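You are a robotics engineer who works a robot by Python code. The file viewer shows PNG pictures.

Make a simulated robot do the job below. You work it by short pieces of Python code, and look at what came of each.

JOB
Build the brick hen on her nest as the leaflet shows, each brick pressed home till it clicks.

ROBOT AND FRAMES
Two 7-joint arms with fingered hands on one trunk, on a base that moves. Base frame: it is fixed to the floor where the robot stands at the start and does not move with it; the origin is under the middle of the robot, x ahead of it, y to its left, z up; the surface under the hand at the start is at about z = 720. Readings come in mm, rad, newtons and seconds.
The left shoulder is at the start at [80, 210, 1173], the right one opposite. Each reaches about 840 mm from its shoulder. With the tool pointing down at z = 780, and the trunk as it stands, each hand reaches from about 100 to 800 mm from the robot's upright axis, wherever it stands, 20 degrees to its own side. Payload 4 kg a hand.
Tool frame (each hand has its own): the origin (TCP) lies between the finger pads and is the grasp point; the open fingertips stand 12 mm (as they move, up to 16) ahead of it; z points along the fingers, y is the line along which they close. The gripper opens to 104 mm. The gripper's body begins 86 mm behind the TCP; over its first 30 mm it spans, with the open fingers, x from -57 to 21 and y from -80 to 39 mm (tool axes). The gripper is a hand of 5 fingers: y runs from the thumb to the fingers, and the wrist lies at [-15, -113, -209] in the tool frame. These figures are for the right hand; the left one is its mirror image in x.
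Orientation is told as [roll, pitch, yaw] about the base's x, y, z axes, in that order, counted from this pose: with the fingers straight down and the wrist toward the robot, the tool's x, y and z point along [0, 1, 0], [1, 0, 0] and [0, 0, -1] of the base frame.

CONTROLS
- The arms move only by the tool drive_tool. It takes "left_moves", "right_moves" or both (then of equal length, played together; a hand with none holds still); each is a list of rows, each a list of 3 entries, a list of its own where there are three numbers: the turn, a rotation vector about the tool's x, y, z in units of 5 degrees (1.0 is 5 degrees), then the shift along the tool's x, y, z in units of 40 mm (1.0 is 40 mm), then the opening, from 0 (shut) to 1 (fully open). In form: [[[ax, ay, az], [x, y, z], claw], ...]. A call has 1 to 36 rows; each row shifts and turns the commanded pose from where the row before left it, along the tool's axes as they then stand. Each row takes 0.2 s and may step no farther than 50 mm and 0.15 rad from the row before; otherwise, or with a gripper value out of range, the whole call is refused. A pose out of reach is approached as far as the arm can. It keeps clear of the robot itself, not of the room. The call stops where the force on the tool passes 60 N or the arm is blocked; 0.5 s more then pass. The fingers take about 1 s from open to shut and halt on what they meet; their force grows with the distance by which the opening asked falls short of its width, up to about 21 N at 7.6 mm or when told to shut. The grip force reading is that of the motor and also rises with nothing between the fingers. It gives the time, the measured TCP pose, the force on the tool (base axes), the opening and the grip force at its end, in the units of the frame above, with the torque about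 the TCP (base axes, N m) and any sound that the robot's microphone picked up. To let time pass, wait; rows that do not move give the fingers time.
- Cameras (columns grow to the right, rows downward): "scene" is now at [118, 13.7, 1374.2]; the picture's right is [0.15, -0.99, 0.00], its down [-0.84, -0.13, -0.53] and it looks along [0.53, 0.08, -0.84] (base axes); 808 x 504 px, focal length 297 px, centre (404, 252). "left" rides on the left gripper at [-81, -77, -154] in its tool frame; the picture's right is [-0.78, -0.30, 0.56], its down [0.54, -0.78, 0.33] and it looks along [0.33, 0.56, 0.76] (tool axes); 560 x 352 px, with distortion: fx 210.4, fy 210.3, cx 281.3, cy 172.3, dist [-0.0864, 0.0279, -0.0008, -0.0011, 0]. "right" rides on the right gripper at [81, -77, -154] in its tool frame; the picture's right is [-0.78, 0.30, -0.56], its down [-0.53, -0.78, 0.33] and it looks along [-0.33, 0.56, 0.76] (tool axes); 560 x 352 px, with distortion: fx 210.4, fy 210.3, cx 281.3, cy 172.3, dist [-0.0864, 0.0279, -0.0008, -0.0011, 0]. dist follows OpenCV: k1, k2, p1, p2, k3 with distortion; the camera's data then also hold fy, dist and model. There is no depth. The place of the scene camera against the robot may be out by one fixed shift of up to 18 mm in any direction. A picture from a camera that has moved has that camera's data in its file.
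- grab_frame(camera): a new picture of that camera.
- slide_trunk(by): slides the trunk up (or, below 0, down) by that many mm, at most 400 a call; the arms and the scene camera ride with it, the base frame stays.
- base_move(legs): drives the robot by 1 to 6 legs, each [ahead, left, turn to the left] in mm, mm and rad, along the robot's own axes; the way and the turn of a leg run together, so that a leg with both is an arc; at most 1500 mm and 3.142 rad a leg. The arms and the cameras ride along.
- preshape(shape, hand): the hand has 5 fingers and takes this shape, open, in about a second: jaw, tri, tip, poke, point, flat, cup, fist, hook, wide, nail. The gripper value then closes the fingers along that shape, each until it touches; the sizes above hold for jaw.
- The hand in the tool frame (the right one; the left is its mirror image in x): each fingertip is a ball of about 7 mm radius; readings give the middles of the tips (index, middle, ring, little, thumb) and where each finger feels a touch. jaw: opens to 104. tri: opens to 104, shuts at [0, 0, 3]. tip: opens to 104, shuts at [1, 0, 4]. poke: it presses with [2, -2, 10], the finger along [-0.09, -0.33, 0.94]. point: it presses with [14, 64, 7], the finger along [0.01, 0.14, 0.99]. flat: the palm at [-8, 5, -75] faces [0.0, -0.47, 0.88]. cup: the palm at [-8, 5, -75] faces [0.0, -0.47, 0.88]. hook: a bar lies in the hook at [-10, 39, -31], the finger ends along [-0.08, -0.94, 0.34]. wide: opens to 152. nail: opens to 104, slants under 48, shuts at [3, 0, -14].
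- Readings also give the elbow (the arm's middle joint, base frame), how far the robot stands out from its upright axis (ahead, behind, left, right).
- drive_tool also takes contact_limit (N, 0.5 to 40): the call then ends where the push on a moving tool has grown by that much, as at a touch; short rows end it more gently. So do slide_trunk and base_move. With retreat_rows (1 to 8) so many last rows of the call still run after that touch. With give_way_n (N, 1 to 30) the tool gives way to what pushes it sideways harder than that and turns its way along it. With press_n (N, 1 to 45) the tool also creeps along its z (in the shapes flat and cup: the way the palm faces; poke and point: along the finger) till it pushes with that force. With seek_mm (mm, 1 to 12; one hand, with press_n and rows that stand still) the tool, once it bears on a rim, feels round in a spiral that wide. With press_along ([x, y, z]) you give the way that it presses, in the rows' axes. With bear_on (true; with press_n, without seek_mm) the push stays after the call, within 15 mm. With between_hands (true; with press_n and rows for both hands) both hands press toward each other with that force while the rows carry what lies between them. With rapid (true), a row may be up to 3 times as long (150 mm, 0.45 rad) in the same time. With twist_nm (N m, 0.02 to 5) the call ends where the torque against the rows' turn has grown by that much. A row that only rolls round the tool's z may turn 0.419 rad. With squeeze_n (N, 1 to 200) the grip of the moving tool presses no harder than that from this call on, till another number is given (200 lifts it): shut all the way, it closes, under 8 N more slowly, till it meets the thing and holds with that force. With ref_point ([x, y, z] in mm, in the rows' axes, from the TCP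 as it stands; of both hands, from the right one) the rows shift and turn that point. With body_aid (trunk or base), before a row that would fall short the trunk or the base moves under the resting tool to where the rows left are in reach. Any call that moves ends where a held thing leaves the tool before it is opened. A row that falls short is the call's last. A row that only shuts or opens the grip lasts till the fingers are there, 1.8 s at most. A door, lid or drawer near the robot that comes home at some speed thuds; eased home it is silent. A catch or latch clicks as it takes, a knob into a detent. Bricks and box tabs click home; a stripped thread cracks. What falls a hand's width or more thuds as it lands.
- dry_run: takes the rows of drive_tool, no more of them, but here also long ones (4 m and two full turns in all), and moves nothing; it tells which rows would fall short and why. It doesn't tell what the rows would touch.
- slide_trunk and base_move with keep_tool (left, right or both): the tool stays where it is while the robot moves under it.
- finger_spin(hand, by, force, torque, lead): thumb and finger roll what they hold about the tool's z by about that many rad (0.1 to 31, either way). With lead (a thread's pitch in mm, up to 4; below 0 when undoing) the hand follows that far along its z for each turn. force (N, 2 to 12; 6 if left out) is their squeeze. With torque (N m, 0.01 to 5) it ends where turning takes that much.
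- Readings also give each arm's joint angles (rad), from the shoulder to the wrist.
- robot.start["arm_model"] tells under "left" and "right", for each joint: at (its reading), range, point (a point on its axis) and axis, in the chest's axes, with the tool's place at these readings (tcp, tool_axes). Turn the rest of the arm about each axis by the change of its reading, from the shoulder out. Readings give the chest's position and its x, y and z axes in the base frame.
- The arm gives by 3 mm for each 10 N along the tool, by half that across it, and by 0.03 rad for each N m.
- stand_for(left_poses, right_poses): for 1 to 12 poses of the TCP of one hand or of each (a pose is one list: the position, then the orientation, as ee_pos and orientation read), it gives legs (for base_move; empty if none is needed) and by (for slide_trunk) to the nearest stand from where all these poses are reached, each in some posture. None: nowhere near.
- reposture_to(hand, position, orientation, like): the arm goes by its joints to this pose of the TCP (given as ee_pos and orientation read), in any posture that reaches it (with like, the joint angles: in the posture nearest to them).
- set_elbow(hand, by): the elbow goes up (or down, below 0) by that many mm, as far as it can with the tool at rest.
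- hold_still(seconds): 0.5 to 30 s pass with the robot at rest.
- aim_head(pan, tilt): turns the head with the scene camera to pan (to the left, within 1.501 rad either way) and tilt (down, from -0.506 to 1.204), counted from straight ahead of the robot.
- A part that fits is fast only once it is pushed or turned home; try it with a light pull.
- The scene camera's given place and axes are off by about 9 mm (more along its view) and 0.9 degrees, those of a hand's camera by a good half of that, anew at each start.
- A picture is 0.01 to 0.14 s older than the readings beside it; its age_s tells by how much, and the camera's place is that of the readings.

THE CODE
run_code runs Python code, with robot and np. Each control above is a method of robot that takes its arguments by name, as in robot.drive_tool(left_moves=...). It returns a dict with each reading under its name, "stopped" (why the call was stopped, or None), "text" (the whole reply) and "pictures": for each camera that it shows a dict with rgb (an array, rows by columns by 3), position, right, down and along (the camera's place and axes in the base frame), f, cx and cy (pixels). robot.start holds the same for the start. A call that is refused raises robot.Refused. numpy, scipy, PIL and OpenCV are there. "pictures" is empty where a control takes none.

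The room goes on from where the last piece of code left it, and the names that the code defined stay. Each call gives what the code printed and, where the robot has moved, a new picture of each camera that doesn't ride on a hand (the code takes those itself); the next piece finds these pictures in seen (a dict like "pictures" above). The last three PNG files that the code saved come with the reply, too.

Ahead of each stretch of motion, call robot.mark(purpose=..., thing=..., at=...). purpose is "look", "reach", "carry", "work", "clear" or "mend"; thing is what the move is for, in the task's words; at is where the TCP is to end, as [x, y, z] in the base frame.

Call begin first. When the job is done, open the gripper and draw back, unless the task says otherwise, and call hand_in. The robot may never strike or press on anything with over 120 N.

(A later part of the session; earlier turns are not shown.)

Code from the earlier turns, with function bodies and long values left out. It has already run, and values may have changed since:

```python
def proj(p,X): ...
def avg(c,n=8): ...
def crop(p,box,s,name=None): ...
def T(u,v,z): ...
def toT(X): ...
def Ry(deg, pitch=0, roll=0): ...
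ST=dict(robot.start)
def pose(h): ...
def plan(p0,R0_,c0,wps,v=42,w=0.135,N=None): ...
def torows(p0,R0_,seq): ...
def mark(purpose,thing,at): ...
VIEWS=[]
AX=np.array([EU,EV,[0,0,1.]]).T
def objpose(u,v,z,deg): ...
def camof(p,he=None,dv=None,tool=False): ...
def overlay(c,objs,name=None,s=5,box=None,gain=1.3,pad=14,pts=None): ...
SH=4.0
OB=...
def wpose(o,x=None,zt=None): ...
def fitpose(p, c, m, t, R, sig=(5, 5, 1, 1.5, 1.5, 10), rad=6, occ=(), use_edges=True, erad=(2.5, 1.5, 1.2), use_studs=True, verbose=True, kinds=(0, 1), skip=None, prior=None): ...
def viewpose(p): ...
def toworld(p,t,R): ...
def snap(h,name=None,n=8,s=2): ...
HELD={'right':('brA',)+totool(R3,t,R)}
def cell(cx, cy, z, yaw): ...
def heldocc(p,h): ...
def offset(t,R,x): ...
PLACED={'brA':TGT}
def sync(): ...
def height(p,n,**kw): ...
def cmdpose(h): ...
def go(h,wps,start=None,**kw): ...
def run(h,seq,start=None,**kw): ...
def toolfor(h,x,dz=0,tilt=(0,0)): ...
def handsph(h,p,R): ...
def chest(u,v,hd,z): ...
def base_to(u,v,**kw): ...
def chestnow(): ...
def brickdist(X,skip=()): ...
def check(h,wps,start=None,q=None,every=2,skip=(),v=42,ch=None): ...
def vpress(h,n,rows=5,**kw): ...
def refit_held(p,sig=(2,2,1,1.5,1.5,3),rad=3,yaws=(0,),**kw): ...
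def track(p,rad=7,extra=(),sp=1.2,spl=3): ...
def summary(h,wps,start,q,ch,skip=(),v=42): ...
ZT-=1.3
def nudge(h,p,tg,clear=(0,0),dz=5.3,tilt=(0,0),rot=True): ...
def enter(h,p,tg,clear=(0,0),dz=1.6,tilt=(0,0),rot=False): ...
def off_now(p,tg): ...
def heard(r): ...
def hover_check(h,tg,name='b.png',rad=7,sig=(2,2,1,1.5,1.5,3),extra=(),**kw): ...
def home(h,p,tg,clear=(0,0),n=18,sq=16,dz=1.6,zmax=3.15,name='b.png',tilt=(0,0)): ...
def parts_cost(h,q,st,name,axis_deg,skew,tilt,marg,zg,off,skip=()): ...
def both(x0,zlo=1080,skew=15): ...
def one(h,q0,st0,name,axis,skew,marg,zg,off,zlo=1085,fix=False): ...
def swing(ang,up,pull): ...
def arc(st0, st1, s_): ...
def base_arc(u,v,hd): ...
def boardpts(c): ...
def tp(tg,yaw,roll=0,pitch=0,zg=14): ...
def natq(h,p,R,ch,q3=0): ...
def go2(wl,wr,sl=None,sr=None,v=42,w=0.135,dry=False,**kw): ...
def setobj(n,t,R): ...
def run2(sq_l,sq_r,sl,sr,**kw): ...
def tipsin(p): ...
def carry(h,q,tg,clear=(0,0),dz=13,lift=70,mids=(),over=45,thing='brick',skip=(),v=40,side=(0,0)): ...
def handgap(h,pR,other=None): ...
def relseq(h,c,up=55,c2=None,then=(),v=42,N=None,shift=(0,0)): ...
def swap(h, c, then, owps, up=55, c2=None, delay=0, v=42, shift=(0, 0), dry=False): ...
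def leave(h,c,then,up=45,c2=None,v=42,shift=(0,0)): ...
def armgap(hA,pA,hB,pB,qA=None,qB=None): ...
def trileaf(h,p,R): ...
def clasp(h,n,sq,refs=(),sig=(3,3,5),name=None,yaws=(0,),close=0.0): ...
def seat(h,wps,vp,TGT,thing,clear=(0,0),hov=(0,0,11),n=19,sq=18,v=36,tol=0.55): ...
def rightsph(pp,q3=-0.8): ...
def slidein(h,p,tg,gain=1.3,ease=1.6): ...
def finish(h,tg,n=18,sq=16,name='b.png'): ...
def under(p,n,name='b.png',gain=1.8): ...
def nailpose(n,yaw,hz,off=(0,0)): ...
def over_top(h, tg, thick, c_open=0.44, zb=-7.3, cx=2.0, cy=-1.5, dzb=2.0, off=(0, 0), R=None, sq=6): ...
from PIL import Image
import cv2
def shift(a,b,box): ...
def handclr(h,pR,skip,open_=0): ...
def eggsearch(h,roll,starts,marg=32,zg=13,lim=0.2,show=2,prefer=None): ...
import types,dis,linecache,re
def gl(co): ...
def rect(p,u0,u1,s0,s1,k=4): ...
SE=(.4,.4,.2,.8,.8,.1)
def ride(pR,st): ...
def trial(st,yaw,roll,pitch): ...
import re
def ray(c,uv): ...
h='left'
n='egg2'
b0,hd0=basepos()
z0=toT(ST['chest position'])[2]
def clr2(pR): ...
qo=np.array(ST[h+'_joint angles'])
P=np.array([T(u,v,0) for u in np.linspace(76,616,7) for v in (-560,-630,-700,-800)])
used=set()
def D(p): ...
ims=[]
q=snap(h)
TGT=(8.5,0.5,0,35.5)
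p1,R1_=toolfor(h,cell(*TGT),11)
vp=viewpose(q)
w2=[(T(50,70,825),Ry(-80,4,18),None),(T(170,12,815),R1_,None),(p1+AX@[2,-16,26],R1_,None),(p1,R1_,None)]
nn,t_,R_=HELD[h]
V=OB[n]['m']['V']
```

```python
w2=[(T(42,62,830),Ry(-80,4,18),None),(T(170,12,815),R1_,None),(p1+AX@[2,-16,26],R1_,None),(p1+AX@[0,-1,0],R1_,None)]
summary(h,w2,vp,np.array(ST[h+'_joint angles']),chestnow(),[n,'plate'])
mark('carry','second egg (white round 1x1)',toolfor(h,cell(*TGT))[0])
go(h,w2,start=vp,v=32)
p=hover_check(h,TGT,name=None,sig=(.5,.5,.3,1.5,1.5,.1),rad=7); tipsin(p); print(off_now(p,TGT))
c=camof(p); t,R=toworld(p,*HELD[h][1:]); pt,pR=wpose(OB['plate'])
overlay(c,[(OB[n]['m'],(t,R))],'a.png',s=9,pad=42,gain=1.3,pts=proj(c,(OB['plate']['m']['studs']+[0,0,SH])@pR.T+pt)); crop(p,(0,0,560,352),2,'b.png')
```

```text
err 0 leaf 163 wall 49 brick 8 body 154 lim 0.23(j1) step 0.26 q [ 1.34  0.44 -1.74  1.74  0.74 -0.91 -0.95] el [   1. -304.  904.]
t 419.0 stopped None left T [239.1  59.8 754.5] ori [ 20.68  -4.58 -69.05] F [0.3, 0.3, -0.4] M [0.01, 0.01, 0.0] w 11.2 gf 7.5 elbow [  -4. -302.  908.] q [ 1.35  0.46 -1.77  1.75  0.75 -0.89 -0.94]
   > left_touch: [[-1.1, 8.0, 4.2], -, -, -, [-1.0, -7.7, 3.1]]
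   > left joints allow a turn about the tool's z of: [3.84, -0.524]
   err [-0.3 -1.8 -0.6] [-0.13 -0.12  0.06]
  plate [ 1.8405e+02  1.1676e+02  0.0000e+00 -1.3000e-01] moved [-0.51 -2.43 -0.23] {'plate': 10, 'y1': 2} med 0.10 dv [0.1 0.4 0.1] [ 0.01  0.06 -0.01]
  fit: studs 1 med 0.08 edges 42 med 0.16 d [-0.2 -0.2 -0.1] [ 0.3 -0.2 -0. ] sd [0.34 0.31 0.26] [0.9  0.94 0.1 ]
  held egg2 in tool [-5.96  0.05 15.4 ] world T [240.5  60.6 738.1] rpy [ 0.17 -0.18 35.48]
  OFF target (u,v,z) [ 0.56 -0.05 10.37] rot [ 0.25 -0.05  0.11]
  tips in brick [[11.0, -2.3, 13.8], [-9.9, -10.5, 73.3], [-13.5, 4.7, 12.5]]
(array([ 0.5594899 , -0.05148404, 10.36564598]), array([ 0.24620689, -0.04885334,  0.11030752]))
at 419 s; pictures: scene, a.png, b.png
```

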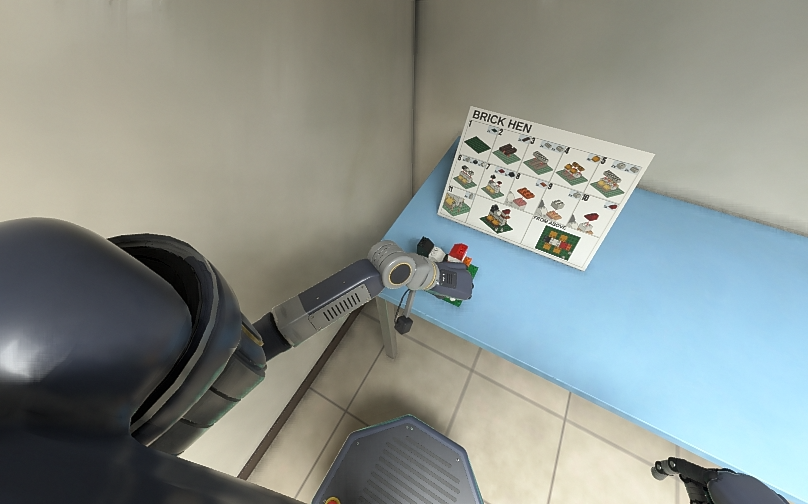

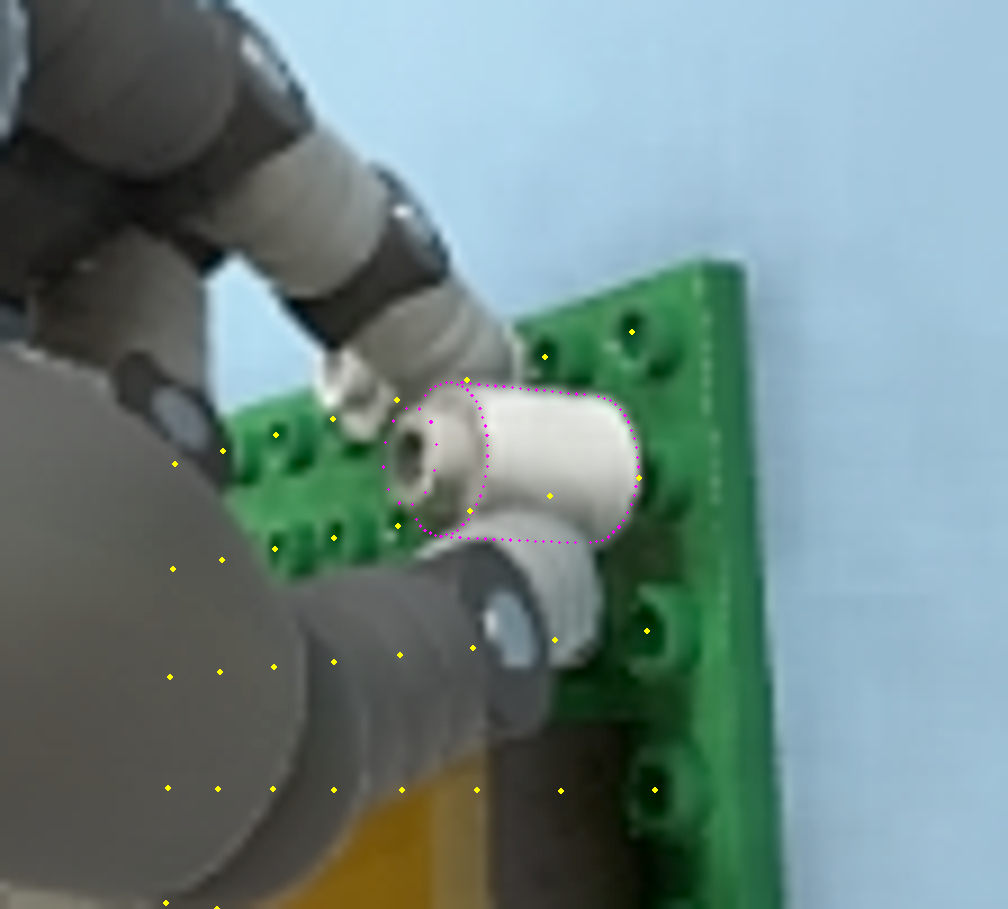

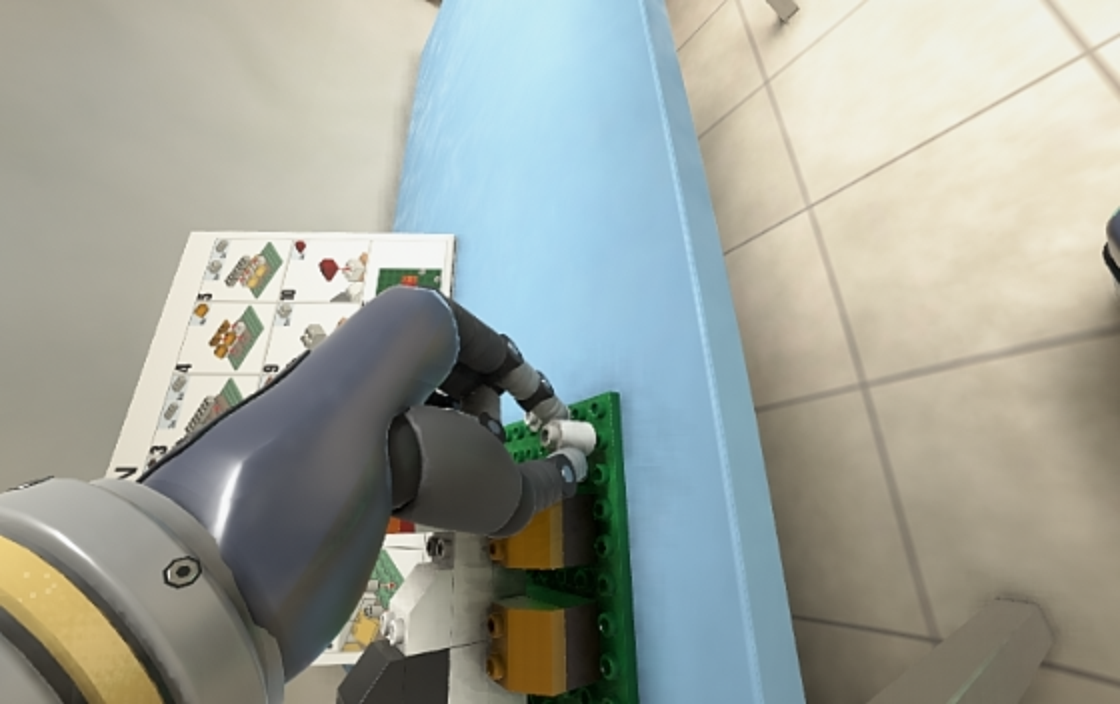

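```python
nudge(h,p,TGT,dz=5.8,rot=False)
for k in range(3):
    p=hover_check(h,TGT,name=None,rad=4,sig=SE); d,a=off_now(p,TGT)
    if abs(d[:2]).max()<0.55: break
    nudge(h,p,TGT,dz=5.5,rot=False)
mark('work','second egg (white round 1x1)',toolfor(h,cell(*TGT))[0])
enter(h,p,TGT,dz=1.6)
p=hover_check(h,TGT,name='a.png',rad=4,sig=(.5,.5,.3,1.5,1.5,.1)); tipsin(p); print(off_now(p,TGT))
```

```text
nudge [-0.56  0.05 -4.57] F [0.2, 0.1, 0.6]
  plate [184.57 116.84   0.    -0.35] moved [ 0.51  0.08 -0.22] {'plate': 8, 'y1': 2} med 0.09 dv [-0.1 -0.  -0.9] [ 0.04 -0.01  0.  ]
  fit: studs 1 med 0.08 edges 43 med 0.19 d [-0.  -0.1 -0. ] [ 0.   0.1 -0. ] sd [0.26 0.25 0.18] [0.63 0.64 0.1 ]
  held egg2 in tool [-6.03  0.03 15.39] world T [240.3  61.1 733.2] rpy [ 0.19 -0.12 35.49]
  OFF target (u,v,z) [0.09 0.56 5.46] rot [0.22 0.01 0.34]
  nudge [-0.09 -0.56  0.04] F [-0.1, -0.4, 0.0]
  plate [184.7  116.86   0.    -0.36] moved [ 0.14  0.02 -0.01] {'plate': 8, 'y1': 2} med 0.12 dv [-0.  -0.  -0.9] [ 0.02 -0.03  0.  ]
  fit: studs 1 med 0.08 edges 43 med 0.18 d [-0. -0. -0.] [-0.   0.1 -0. ] sd [0.26 0.25 0.18] [0.63 0.64 0.1 ]
  held egg2 in tool [-6.050e+00 -1.000e-02  1.538e+01] world T [240.4  61.2 733.3] rpy [ 1.300e-01 -1.000e-02  3.549e+01]
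  OFF target (u,v,z) [0.06 0.65 5.51] rot [0.11 0.07 0.35]
  nudge [-0.06 -0.65 -0.01] F [-0.1, -0.1, 1.5]
  plate [183.54 117.25   0.    -0.33] moved [-1.16  0.39  0.03] {'plate': 9, 'y1': 2} med 0.12 dv [ 0.2 -0.1 -0. ] [-0.01  0.1  -0.  ]
  fit: studs 1 med 0.07 edges 43 med 0.18 d [-0. -0. -0.] [-0.   0.1 -0. ] sd [0.26 0.25 0.18] [0.63 0.64 0.1 ]
  held egg2 in tool [-6.07 -0.04 15.38] world T [238.7  60.9 732.7] rpy [ 0.09  0.18 35.54]
  OFF target (u,v,z) [-0.5  -0.05  4.95] rot [-0.03  0.19  0.37]
t 421.2 stopped None left T [238.1  61.  748.4] ori [ 20.74  -4.64 -69.  ] F [-0.2, 0.0, 2.0] M [0.01, -0.01, 0.02] w 11.2 gf 7.3 elbow [  -6. -303.  908.] q [ 1.36  0.46 -1.79  1.73  0.76 -0.87 -0.95]
   > left_touch: [[-1.0, 7.1, 3.4], -, -, -, [-1.0, -7.3, 2.6]]
   > left joints allow a turn about the tool's z of: [3.84, -0.524]
  plate [183.65 117.48   0.    -0.38] moved [ 0.11  0.23 -0.05] {'plate': 9, 'y1': 2, 'egg1': 1} med 0.13 dv [-0.  -0.  -1.5] [-0.03  0.09  0.  ]
  fit: studs 1 med 0.08 edges 43 med 0.14 d [0.  0.1 0. ] [-0.2  0.1 -0. ] sd [0.33 0.31 0.26] [0.91 0.93 0.1 ]
  held egg2 in tool [-5.97 -0.04 15.39] world T [239.3  61.3 730.4] rpy [-0.07  0.3  35.55]
  OFF target (u,v,z) [0.03 0.23 2.65] rot [-0.23  0.2   0.43]
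  tips in brick [[11.0, -2.3, 13.9], [-10.5, -10.8, 73.2], [-13.5, 4.7, 12.4]]
(array([0.0292083 , 0.23439412, 2.65247283]), array([-0.22917087,  0.20187568,  0.42872692]))
at 421 s; pictures: scene, a.png
```

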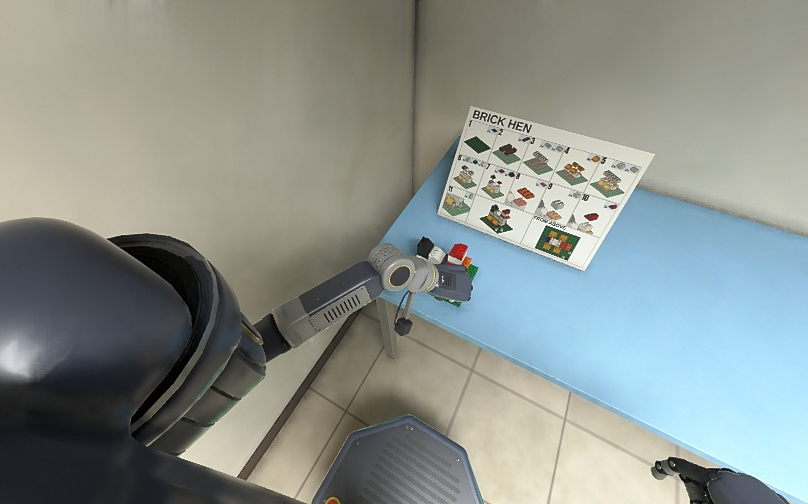

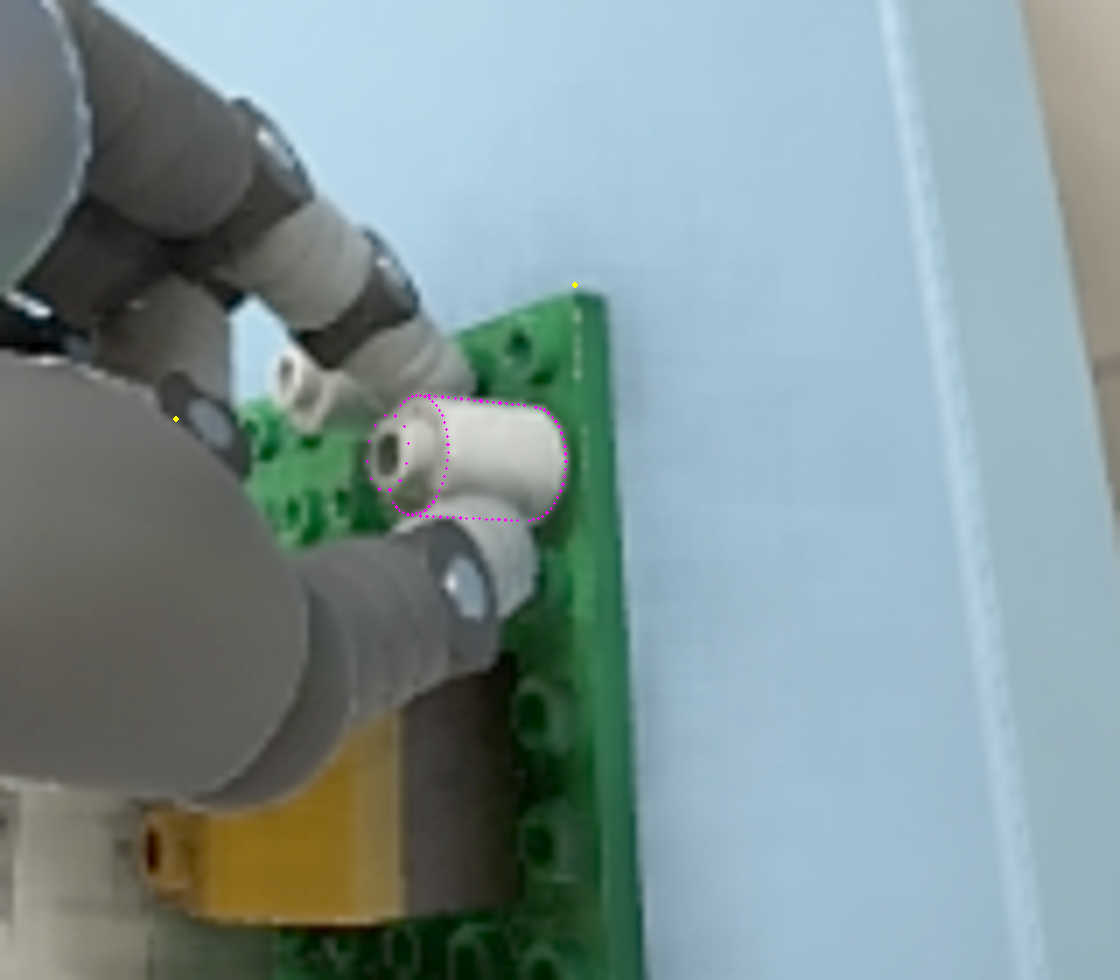

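```python
r=vpress(h,15,6,squeeze_n=14)
p=hover_check(h,TGT,name='a.png',rad=4,sig=(1,1,1.5,2,2,.1)); tipsin(p); print(heard(r))
```

```text
t 422.5 stopped None left T [239.3  59.8 743.4] ori [ 21.03  -4.53 -68.94] F [-1.0, 3.0, 15.9] M [0.21, -0.01, 0.1] w 11.7 gf 14.0 elbow [  -3. -306.  905.] q [ 1.37  0.45 -1.8   1.72  0.75 -0.85 -0.96]
   > left_touch: [[-1.2, 8.4, 2.3], -, -, -, [-1.0, -10.7, 5.4]]
   > left joints allow a turn about the tool's z of: [3.84, -0.524]
   tips [[-0.3, 12.5, 4.0], [7.5, -3.0, -58.3], [0.8, -12.5, 2.1]]
  plate [184.39 116.34   0.    -0.63] moved [ 0.74 -1.14 -0.25] {'plate': 8, 'y1': 2, 'egg1': 1} med 0.09 dv [-0.1  0.2 -1.1] [-0.02  0.08  0.  ]
  fit: studs 1 med 0.05 edges 38 med 0.21 d [0.  0.7 1. ] [ 1.4 -0.4  0. ] sd [0.66 0.61 0.7 ] [1.28 1.27 0.1 ]
  held egg2 in tool [-4.95 -0.14 14.72] world T [239.9  61.  726.8] rpy [ 1.68 -0.08 35.63]
  OFF target (u,v,z) [ 0.18  1.25 -0.98] rot [1.42 0.9  0.76]
  tips in brick [[11.5, -2.1, 12.7], [-11.8, -9.9, 72.5], [-12.7, 4.6, 12.7]]
False
at 423 s; pictures: scene, a.png
```

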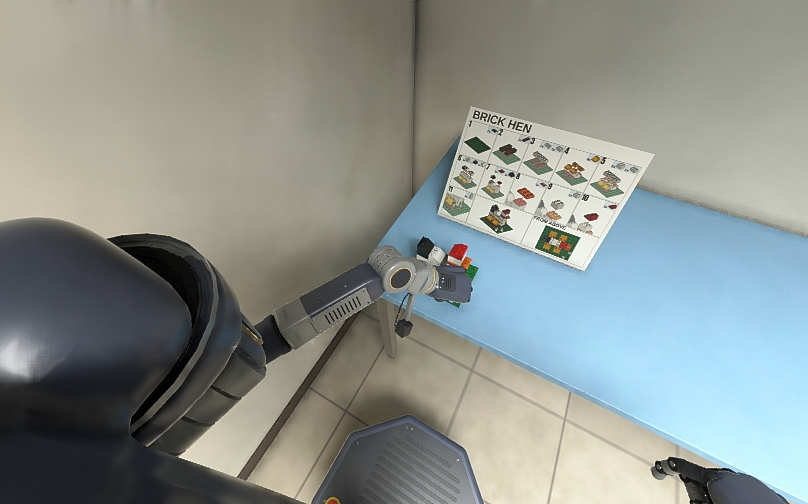

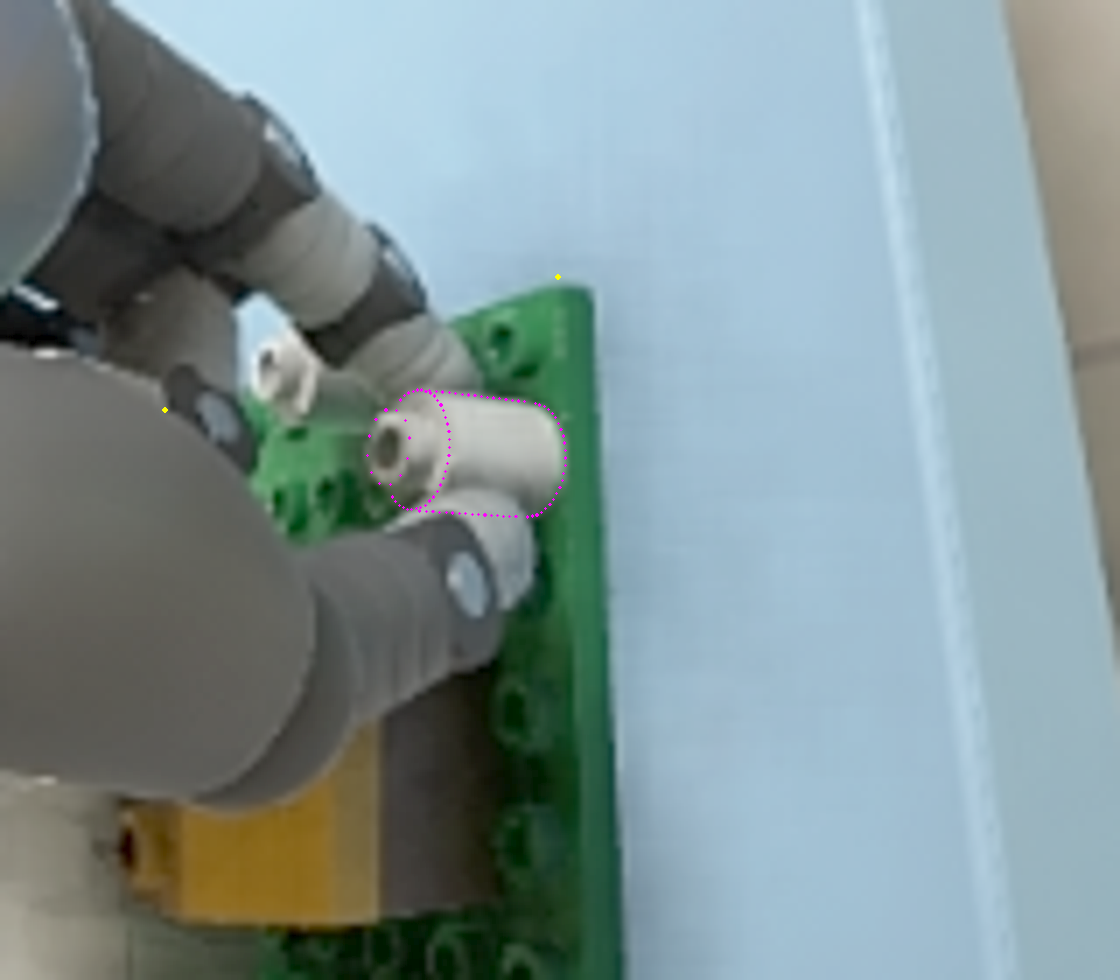

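```python
print([l for l in r['text'].split('\n') if 'heard' in l or 'press' in l or 'mean' in l or 'sound' in l], r['stopped'])
t,R=fitpose(p,camof(p),OB[n]['m'],*objpose(*cell(*TGT)[:2],ZT+6.4,cell(*TGT)[3]),sig=(.15,.15,3,1,1,.1),rad=3); offset(t,R,cell(*TGT))
x=cell(*TGT)
# pose for pressing on the stud's top with the shut tips
for roll in (21,17):
  Rp=Ry(-69,4,roll)
  for dz in (0,5):
    top=T(x[0],x[1],ZT+6.4+19.2+SH+dz+6.0)-Rp@[-0.8,-1.0,3.5]
    X,rr=handsph(h,top,Rp); X=X+np.array([-15,16,-13,-7,13,7,-3]+[0]*13)[:,None]*Rp[:,1]
    bd,who=brickdist(X,('plate',n)); k=np.argsort(bd-rr)[:2]; print(roll,dz,[(round((bd-rr)[i]),int(i),who[i]) for i in k])
```

```text
['left_mean force: [-0.72, 1.61, 10.11]', 'right_mean force: [-0.12, -0.05, 0.27]'] None
  fit: studs 1 med 0.16 edges 41 med 0.24 d [ 0.  -0.  -0.3] [1.  0.2 0. ] sd [0.14 0.14 0.32] [0.76 0.76 0.1 ]
  OFF target (u,v,z) [ 0.02  0.01 -0.29] rot [0.68 0.75 0.  ]
21 0 [(6, 10, 'orange'), (11, 1, 'y4')]
21 5 [(6, 10, 'orange'), (11, 1, 'y4')]
17 0 [(2, 10, 'orange'), (11, 9, 'orange')]
17 5 [(2, 10, 'orange'), (11, 9, 'orange')]
at 423 s; pictures: none, as the robot has not moved
```

```python
r=vpress(h,21,5,squeeze_n=17); print([l for l in r['text'].split('\n') if 'heard' in l or 'left_mean' in l])
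p=hover_check(h,TGT,name='a.png',rad=4,sig=(1,1,1.5,2,2,.1)); tipsin(p); print(heard(r))
t,R=fitpose(p,camof(p),OB[n]['m'],*objpose(*cell(*TGT)[:2],ZT+6.4,cell(*TGT)[3]),sig=(.15,.15,3,1,1,.1),rad=3); offset(t,R,cell(*TGT))
```

```text
t 423.7 stopped None left T [239.2  61.9 744.4] ori [ 21.49  -5.16 -68.48] F [5.7, 1.4, 21.4] M [-0.05, -0.04, 0.27] w 11.9 gf 16.8 elbow [  -2. -310.  903.] q [ 1.38  0.45 -1.81  1.72  0.75 -0.84 -0.96]
   > left_touch: [[-7.1, 9.9, 7.2], -, -, -, [-3.1, -9.2, 6.8]]
   > left joints allow a turn about the tool's z of: [3.84, -0.524]
   tips [[-5.9, 11.5, 3.3], [7.8, -2.5, -58.7], [-1.3, -11.5, 2.0]]
['left_mean force: [3.4, 2.09, 20.46]']
  plate [185.51 115.6    0.    -1.01] moved [ 1.12 -0.75 -0.38] {'plate': 8, 'y1': 2, 'egg1': 1} med 0.11 dv [-0.2  0.1 -0.9] [0.03 0.14 0.  ]
  fit: studs 1 med 0.34 edges 40 med 0.21 d [ 0.3 -1.6 -1.8] [ 0.9  1.3 -0. ] sd [0.67 0.59 0.73] [1.25 1.39 0.1 ]
  held egg2 in tool [-6.98  0.36 16.  ] world T [241.   62.1 726.2] rpy [ 2.89  0.55 36.18]
  OFF target (u,v,z) [ 0.47  3.51 -1.58] rot [2.04 2.12 1.68]
  tips in brick [[8.6, -5.4, 13.5], [-13.3, -7.1, 74.7], [-12.8, 4.2, 13.7]]
False
  fit: studs 1 med 0.70 edges 41 med 0.14 d [ 0.  -0.   0.5] [ 0.8  0.3 -0. ] sd [0.14 0.14 0.3 ] [0.79 0.84 0.1 ]
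  OFF target (u,v,z) [0.02 0.01 0.48] rot [ 0.45  0.68 -0.  ]
at 424 s; pictures: scene, a.png
```

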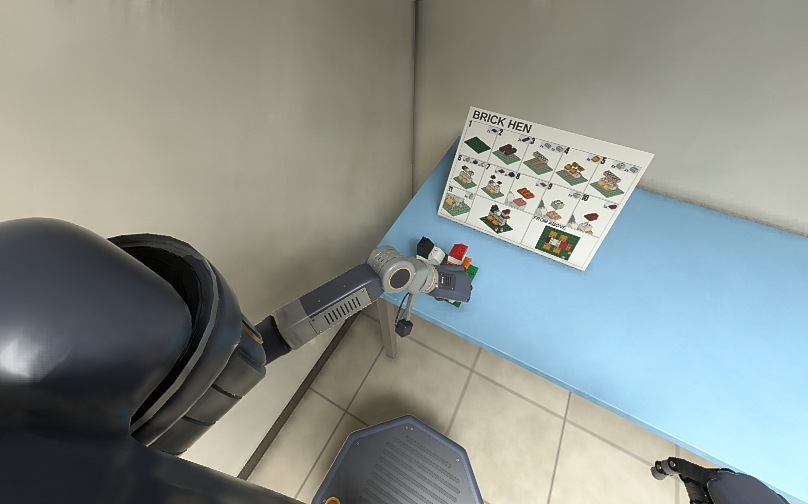

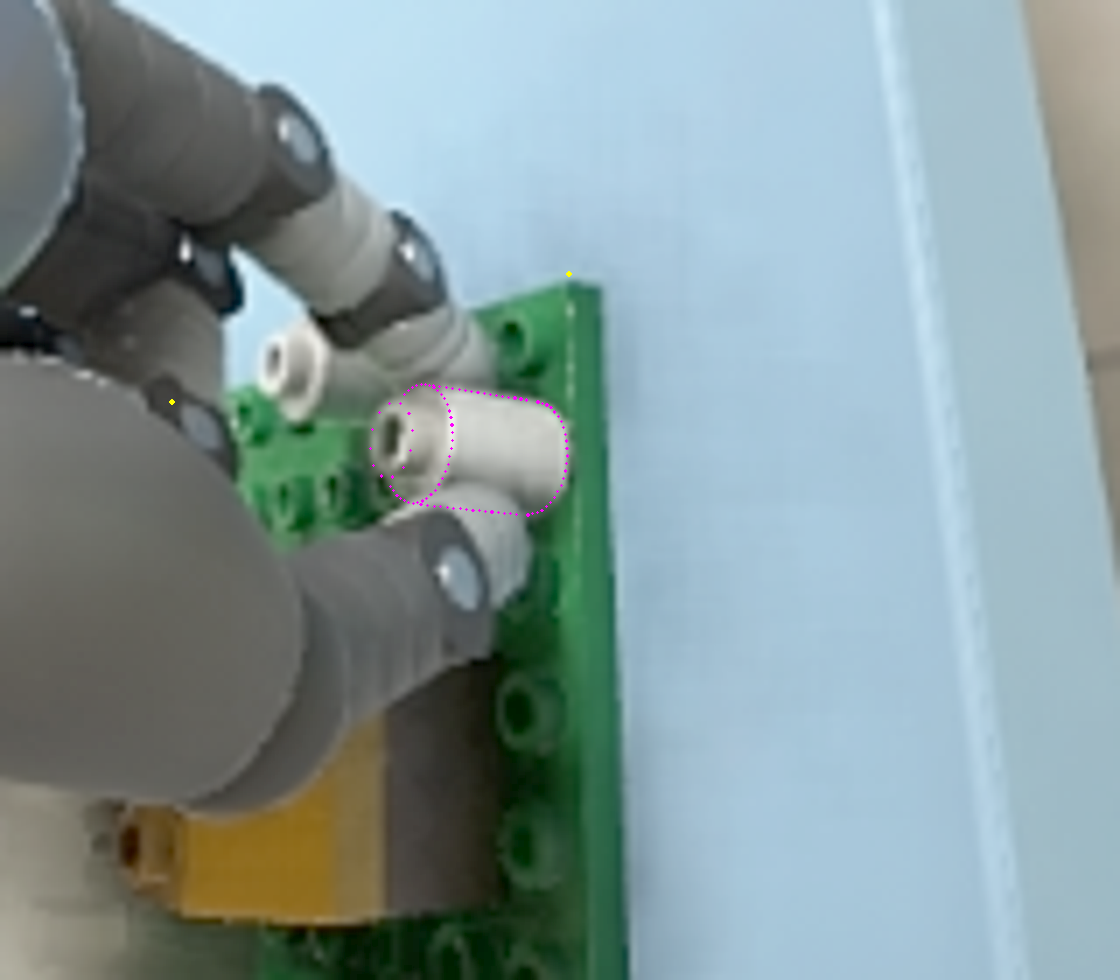

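```python
pc,Rc=cmdpose(h); pa_=pose(h)[0]; x=cell(*TGT); Rp=Ry(-69,3,20.5)
top=T(x[0],x[1],ZT+6.4+19.2+4.2+6.8+4.0)-Rp@[0.0,-1.0,3.5]
pb=np.r_[(pc[:2]+pa_[:2])/2,pa_[2]+2.0]
print(toT(pc),toT(pa_),toT(top))
seq=([(np.r_[pc[:2],pa_[2]+0.5],Rc,0.0)] if pa_[2]-pc[2]>2 else [])+[(pb,Rc,0.22),(pb+[0,0,1.5],Rc,0.22),(np.r_[pb[:2],pb[2]+12],Rc,0.22),(top+[0,0,1],Rp,0.2),(top,Rp,0.0),(top,Rp,0.0)]
mark('work','second egg (white round 1x1)',top-[0,0,4])
r=run(h,seq,start=(pc,Rc),squeeze_n=12); print(heard(r))
PLACED[n]=TGT; sync()
p=snap(h); track(p,4)
t,R=fitpose(p,camof(p),OB[n]['m'],*wpose(OB[n]),sig=(.15,.15,3,1,1,.1),rad=3); offset(t,R,cell(*TGT))
vp=viewpose(p); tips=np.array(ST['left_fingertips'])[[0,4]]; print(tips,'tips over stud',((tips@vp[1].T+vp[0]-wpose(OB[n])[0]-[0,0,23.4])@AX).round(1))
overlay(camof(p),[(OB[n]['m'],wpose(OB[n]))],'a.png',s=9,pad=42,gain=1.2)
```

```text
[237.9  60.1 733. ] [239.2  61.9 744.4] [241.7  57.8 765.3]
t 426.4 stopped None left T [241.   57.6 765.5] ori [ 20.45  -2.86 -68.88] F [0.6, 0.0, 0.0] M [0.0, -0.03, 0.0] w 0.0 gf 11.9 elbow [  -0. -294.  906.] q [ 1.31  0.46 -1.74  1.79  0.7  -0.96 -0.87]
   > left joints allow a turn about the tool's z of: [3.84, -3.316]
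False
  plate [184.59 116.16   0.    -1.26] moved [-0.92  0.56 -0.24] {'plate': 9, 'y1': 2} med 0.07 dv [ 0.1 -0.1  0.2] [-0.04 -0.    0.  ]
  fit: studs 0 med 0.00 edges 55 med 0.19 d [ 0.  -0.   0.8] [0.8 0.9 0. ] sd [0.14 0.14 0.39] [0.81 0.78 0.1 ]
  OFF target (u,v,z) [ 0.03 -0.01  0.76] rot [0.15 1.14 0.  ]
[[-4.2  3.5  4.1]
 [-0.4 -5.7  3. ]] tips over stud [[ 6.2 -2.4  9.4]
 [-3.6 -2.8 11.3]]
at 427 s; pictures: scene, a.png
```

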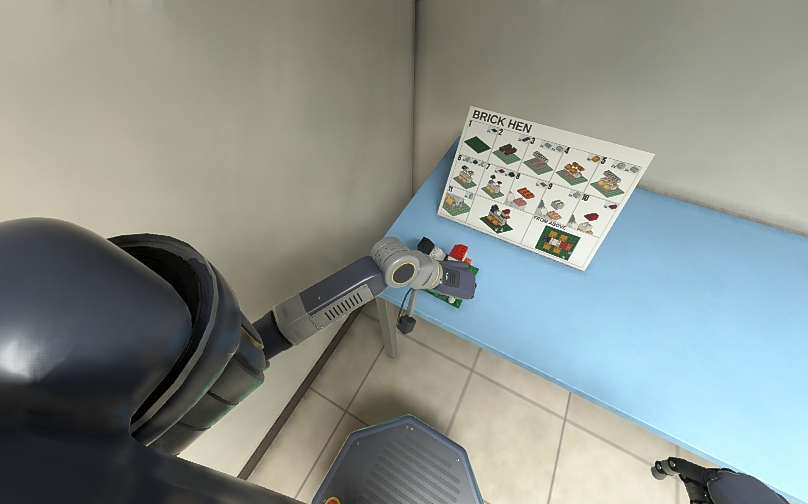

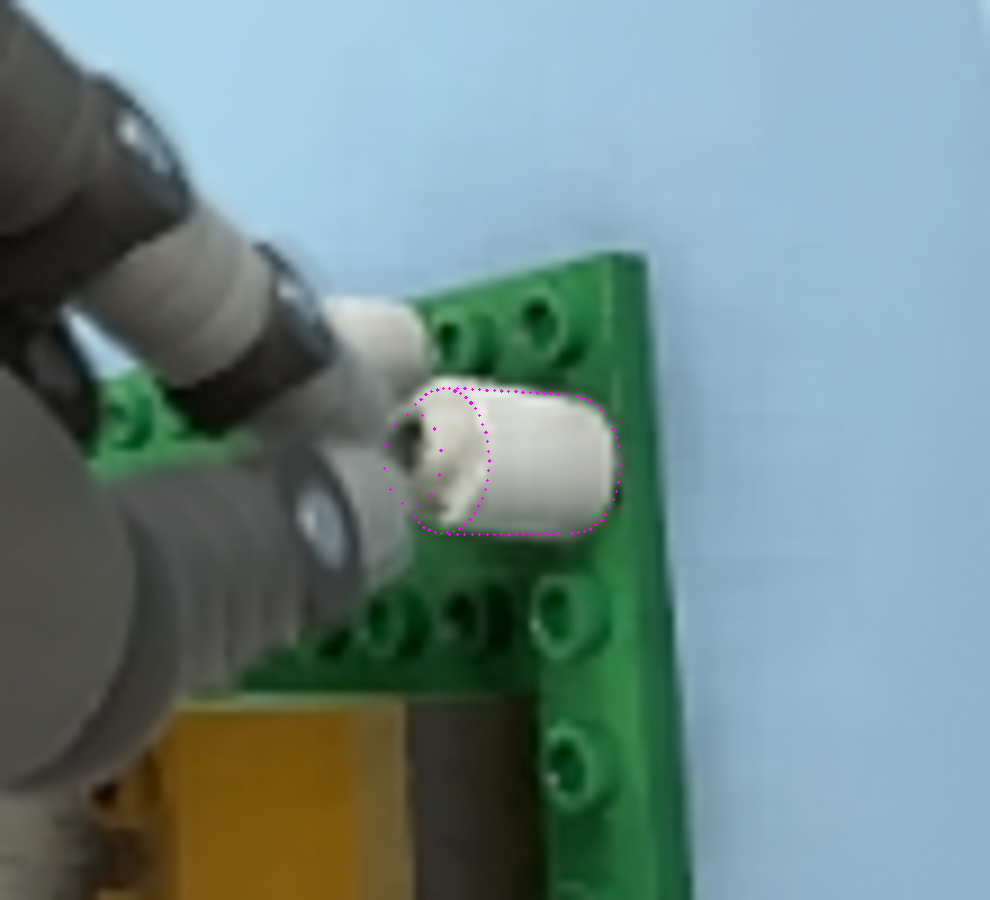

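```python
t,R=fitpose(p,camof(p),OB[n]['m'],*wpose(OB[n]),sig=(.3,.3,2,4,4,.1),rad=3); offset(t,R,cell(*TGT))
tipm=(tips@vp[1].T+vp[0]).mean(0); e=((wpose(OB[n])[0]-tipm)@AX)[:2]+[0.4,-0.3]; print(e)
r=vpress(h,18,8,shift=(e[0],e[1],-2.5),squeeze_n=12); print([l for l in r['text'].split('\n') if 'heard' in l or 'left_mean' in l])
p=snap(h); track(p,4)
t,R=fitpose(p,camof(p),OB[n]['m'],*wpose(OB[n]),sig=(.15,.15,3,3,3,.1),rad=3); offset(t,R,cell(*TGT))
overlay(camof(p),[(OB[n]['m'],wpose(OB[n]))],'a.png',s=9,pad=42,gain=1.2)
```

```text
fit: studs 0 med 0.00 edges 54 med 0.22 d [-0.1  0.1  0.7] [1.5 2.  0. ] sd [0.26 0.26 0.59] [1.53 1.42 0.1 ]
  OFF target (u,v,z) [-0.11  0.01  0.68] rot [0.1  2.49 0.  ]
[-0.8644023   2.27210986]
t 430.8 stopped None left T [240.9  59.9 758.2] ori [ 21.08  -3.32 -68.71] F [0.5, 3.3, 17.8] M [0.0, -0.02, -0.01] w 0.0 gf 5.4 elbow [  -1. -300.  907.] q [ 1.32  0.46 -1.75  1.76  0.7  -0.91 -0.89]
   > left_touch: [[-2.8, -0.7, 6.3], -, -, -, -]
   > left joints allow a turn about the tool's z of: [3.84, -0.524]
   > heard: click
   tips [[-1.9, 1.2, 2.9], [9.2, -5.1, -54.1], [2.1, -9.7, 3.4]]
['left_mean force: [1.02, 2.48, 15.65]', 'heard: click']
  plate [185.05 116.     0.    -1.28] moved [ 0.46 -0.16 -0.02] {'plate': 11, 'y1': 2} med 0.12 dv [-0.1  0.  -1.1] [0. 0. 0.]
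  fit: studs 0 med 0.00 edges 48 med 0.31 d [-0.1  0.1 -0.1] [-0.9 -1.2  0. ] sd [0.14 0.14 0.51] [1.53 1.45 0.1 ]
  OFF target (u,v,z) [-0.08  0.01 -0.07] rot [-0.06 -1.45  0.  ]
at 431 s; pictures: scene, a.png
```

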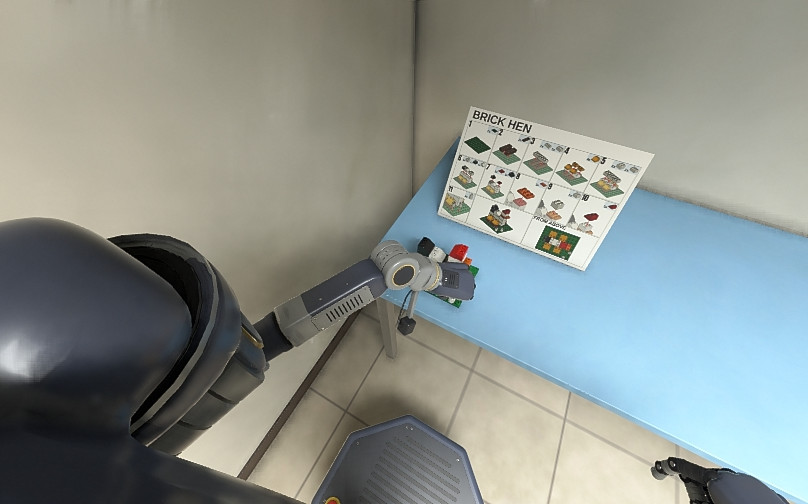

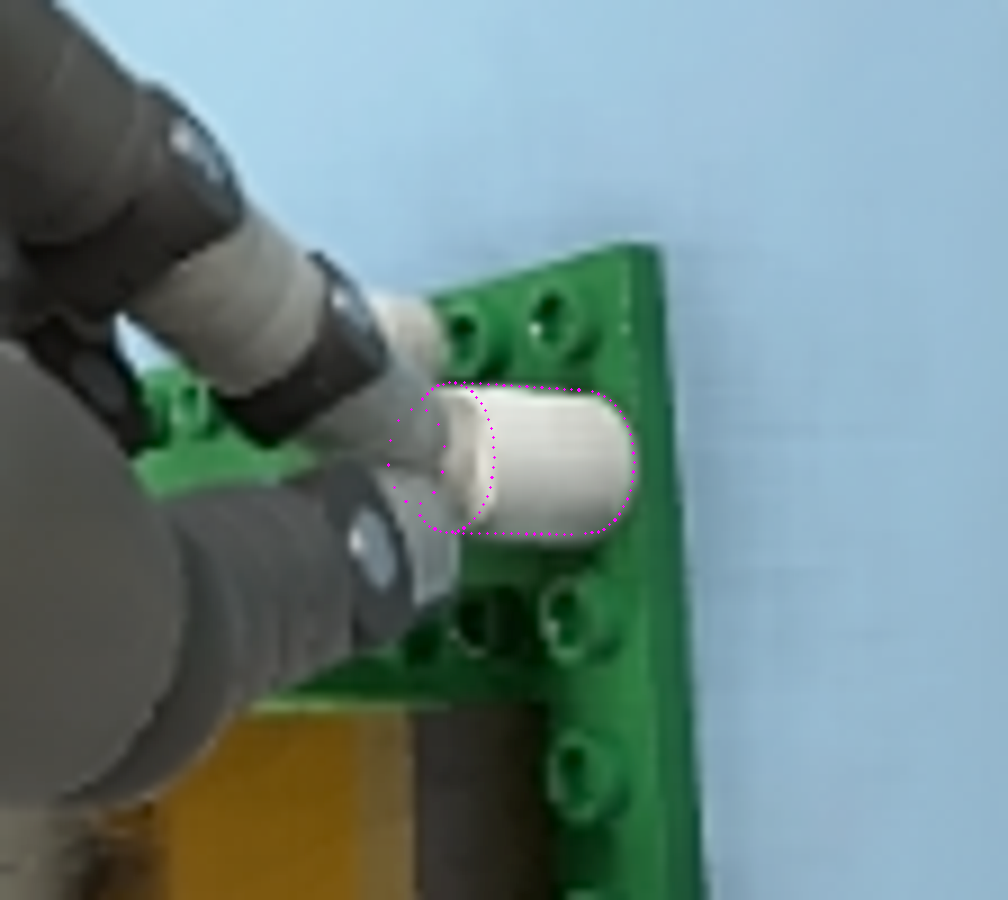

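```python
pc,Rc=cmdpose(h); pa_=pose(h)[0]
LR=(T(130,-60,880),Ry(-30,0,8))
seq=[(np.r_[pc[:2],pa_[2]+1],Rc,0.0),(pa_+AX@[0,-2,10],Rc,0.0)]
wps=[(pa_+AX@[-2,-35,42],Rc,0.2),(LR[0],LR[1],1.0)]
summary(h,wps,seq[-1][:2],np.array(ST[h+'_joint angles']),chestnow(),['plate','egg2'])
seq+=plan(seq[-1][0],Rc,0.0,wps,v=36)
d=robot.dry_run(left_moves=torows(pc,Rc,seq)); print(d['text'][:30],len(seq),[(toT(a).round().tolist(),round(c_,2)) for a,_,c_ in seq]); assert 'every row' in d['text']
```

```text
err 0 leaf 248 wall 106 brick 21 body 85 lim 0.00(j1) step 0.14 q [ 1.87  0.7  -1.89  2.4   0.65 -1.36 -0.1 ] el [ -50. -394.  948.]
every row is in reach
left fin 11 [([241.0, 60.0, 759.0], 0.0), ([241.0, 58.0, 768.0], 0.0), ([237.0, 46.0, 780.0], 0.08), ([224.0, 26.0, 799.0], 0.24), ([208.0, 8.0, 816.0], 0.38), ([197.0, -3.0, 827.0], 0.48), ([184.0, -16.0, 838.0], 0.59), ([168.0, -29.0, 851.0], 0.71), ([152.0, -43.0, 864.0], 0.84), ([137.0, -55.0, 875.0], 0.95), ([130.0, -60.0, 880.0], 1.0)]
at 431 s; pictures: scene
```

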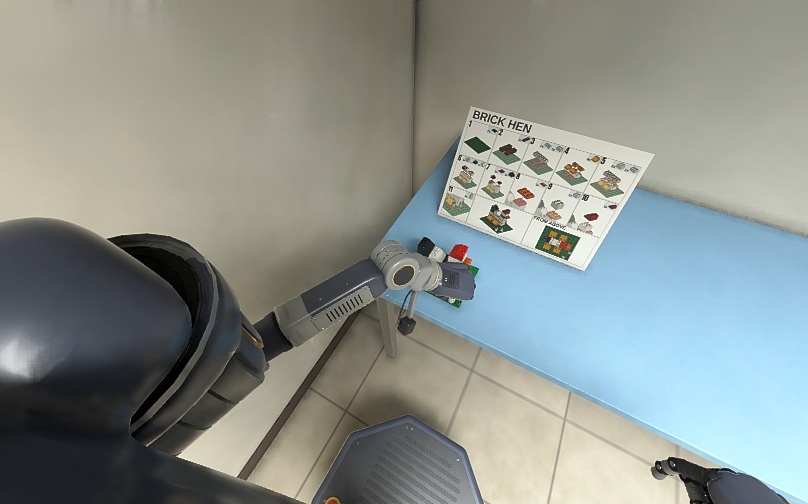

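```python
LR=(T(50,-15,880),Ry(-42,0,8))
seq=seq[:2]; wps=[(pa_+AX@[-4,-40,45],Rc,0.2),(T(150,-8,850),Ry(-58,2,15),0.6),(LR[0],LR[1],1.0)]
summary(h,wps,seq[-1][:2],np.array(ST[h+'_joint angles']),chestnow(),['plate','egg2'])
seq+=plan(seq[-1][0],Rc,0.0,wps,v=36)
d=robot.dry_run(left_moves=torows(pc,Rc,seq)); assert 'every row' in d['text']
mark('clear','second egg (white round 1x1)',LR[0])
r=run(h,seq,start=(pc,Rc))
pl_=snap('left'); track(pl_,6); pr_=snap('right'); track(pr_,6)
for v,nm,s in ((pl_,'a.png',6),(pr_,'b.png',8)):
    c=camof(v); pts=np.vstack([OB[j]['m']['V']@wpose(OB[j])[1].T+wpose(OB[j])[0] for j in list(PLACED)+['plate']]); uv=proj(c,pts)
    box=(int(max(0,uv[:,0].min()-12)),int(max(0,uv[:,1].min()-12)),int(min(560,uv[:,0].max()+12)),int(min(352,uv[:,1].max()+12))); crop(v,box,s,nm)
```

```text
err 0 leaf 248 wall 87 brick 22 body 141 lim 0.12(j1) step 0.13 q [ 1.75  0.78 -1.49  2.07  1.12 -1.37 -0.61] el [ -69. -374.  959.]
t 433.5 stopped None left T [ 50.3 -15.5 881. ] ori [  8.19   0.   -42.01] F [-0.7, 0.5, 0.2] M [-0.02, -0.01, -0.02] w 93.1 gf 0.1 elbow [ -64. -376.  958.] q [ 1.78  0.77 -1.5   2.09  1.12 -1.37 -0.62]
   > left joints allow a turn about the tool's z of: [3.316, -0.175]
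  plate [185.64 116.59   0.    -1.03] moved [0.58 0.59 0.25] {'plate': 12, 'y1': 2, 'y4': 2, 'w23b': 2, 'wsl': 2, 'bsl': 2, 'rsl': 2, 'egg1': 1, 'egg2': 1} med 0.18 dv [-0.1 -0.1  0.8] [-0.03 -0.1  -0.  ]
  plate [184.65 116.38   0.    -1.36] moved [-0.99 -0.2  -0.33] {'plate': 8, 'y4': 1} med 0.08 dv [0.2 0.  0.3] [ 0.01  0.03 -0.02]
at 434 s; pictures: scene, a.png, b.png
```

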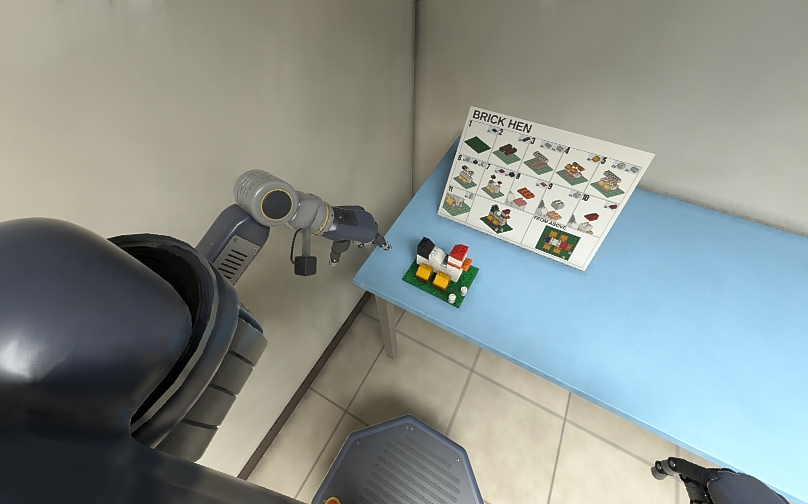

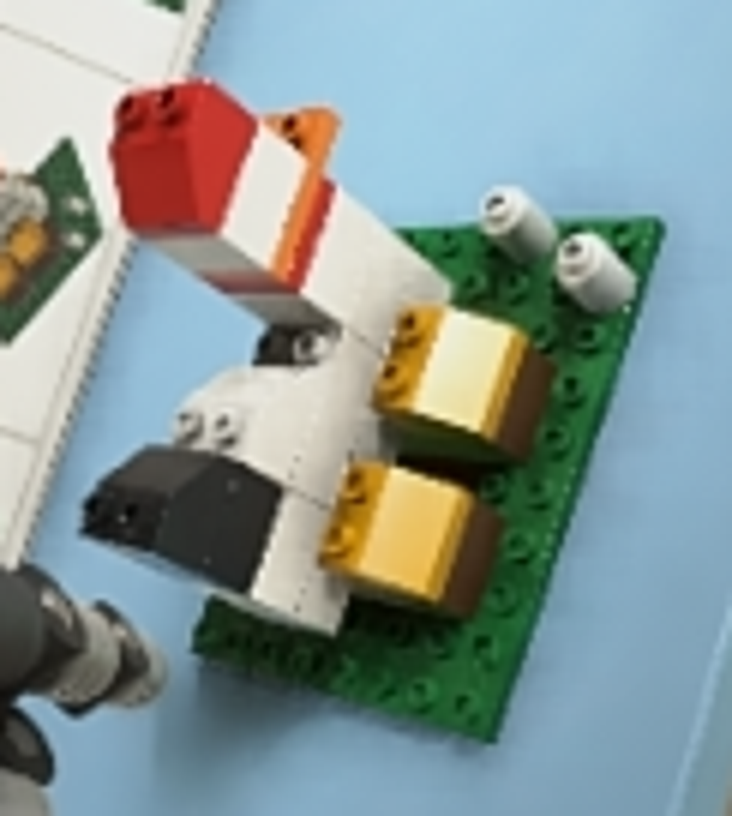

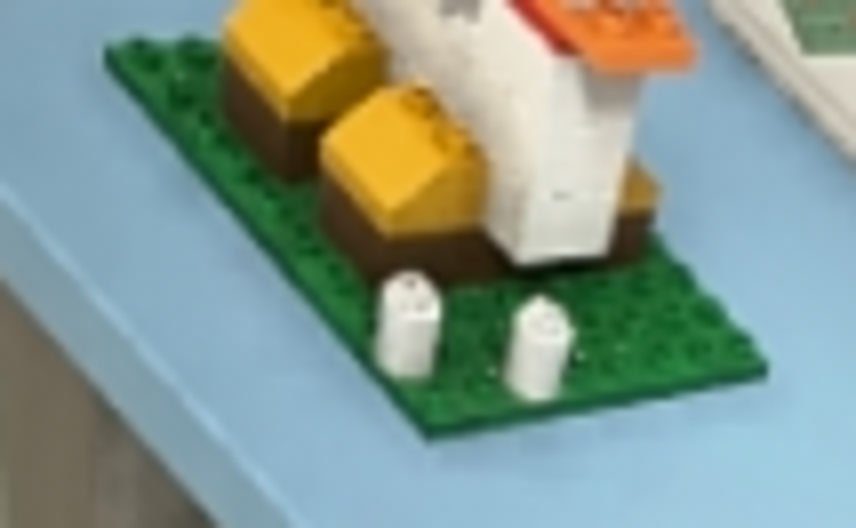

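```python
import io,contextlib
OB['plate']['x']=pl_['plate'].copy(); sync()
for j in ('y1','y4','wsl','bsl','orange','w22c','rsl','egg1','egg2'):
    with contextlib.redirect_stdout(io.StringIO()): t,R=height(pl_,j)
    print(j,((t-wpose(OB[j])[0])@AX).round(1))
print('plate shift',np.hypot(*(OB['plate']['x'][:2]-[171.1,112.4])).round(1))
def best(u0,u1,s0,s1):
    sc=[]
    for i,v in enumerate(VIEWS):
        try: im,uv,fr=rect(v,u0,u1,s0,s1,0.2)
        except Exception: continue
        if not fr or uv.min()<2 or uv[...,0].max()>557 or uv[...,1].max()>349: continue
        a_=uv[0,-1]-uv[0,0]; b_=uv[-1,0]-uv[0,0]; g=im.astype(float); lum=g.mean(-1); paper=(lum>0.85*np.percentile(lum,90)).mean(); green=((g[...,1]>g[...,0]*1.2)&(g[...,1]>g[...,2]*1.1)).mean()
        sc.append((abs(a_[0]*b_[1]-a_[1]*b_[0])*(paper>0.55)*(green>0.08),i))
    return [i for _,i in sorted(sc,reverse=True)[:1]]
i=best(195,315,5,100)[0]; Image.fromarray(rect(VIEWS[i],190,320,0,105,7)[0]).save('a.png')
s=avg('scene',6); crop(s,(385,225,495,320),8,'b.png')
crop(pl_,(0,0,560,352),2,'c.png')
```

```text
y1 [-0. -0.  0.]
y4 [-0.1  0.1 -0.3]
wsl [ 0.1 -0.  -0. ]
bsl [-0.3  0.1 -0.5]
orange [-0.3  0.2 -0.6]
w22c [-0.4  0.2 -0.8]
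rsl [-0.6  0.3 -0.7]
egg1 [-0.1  0.  -0.3]
egg2 [-0.1  0.  -0.9]
plate shift 15.1
at 434 s; pictures: a.png, b.png, c.png
```

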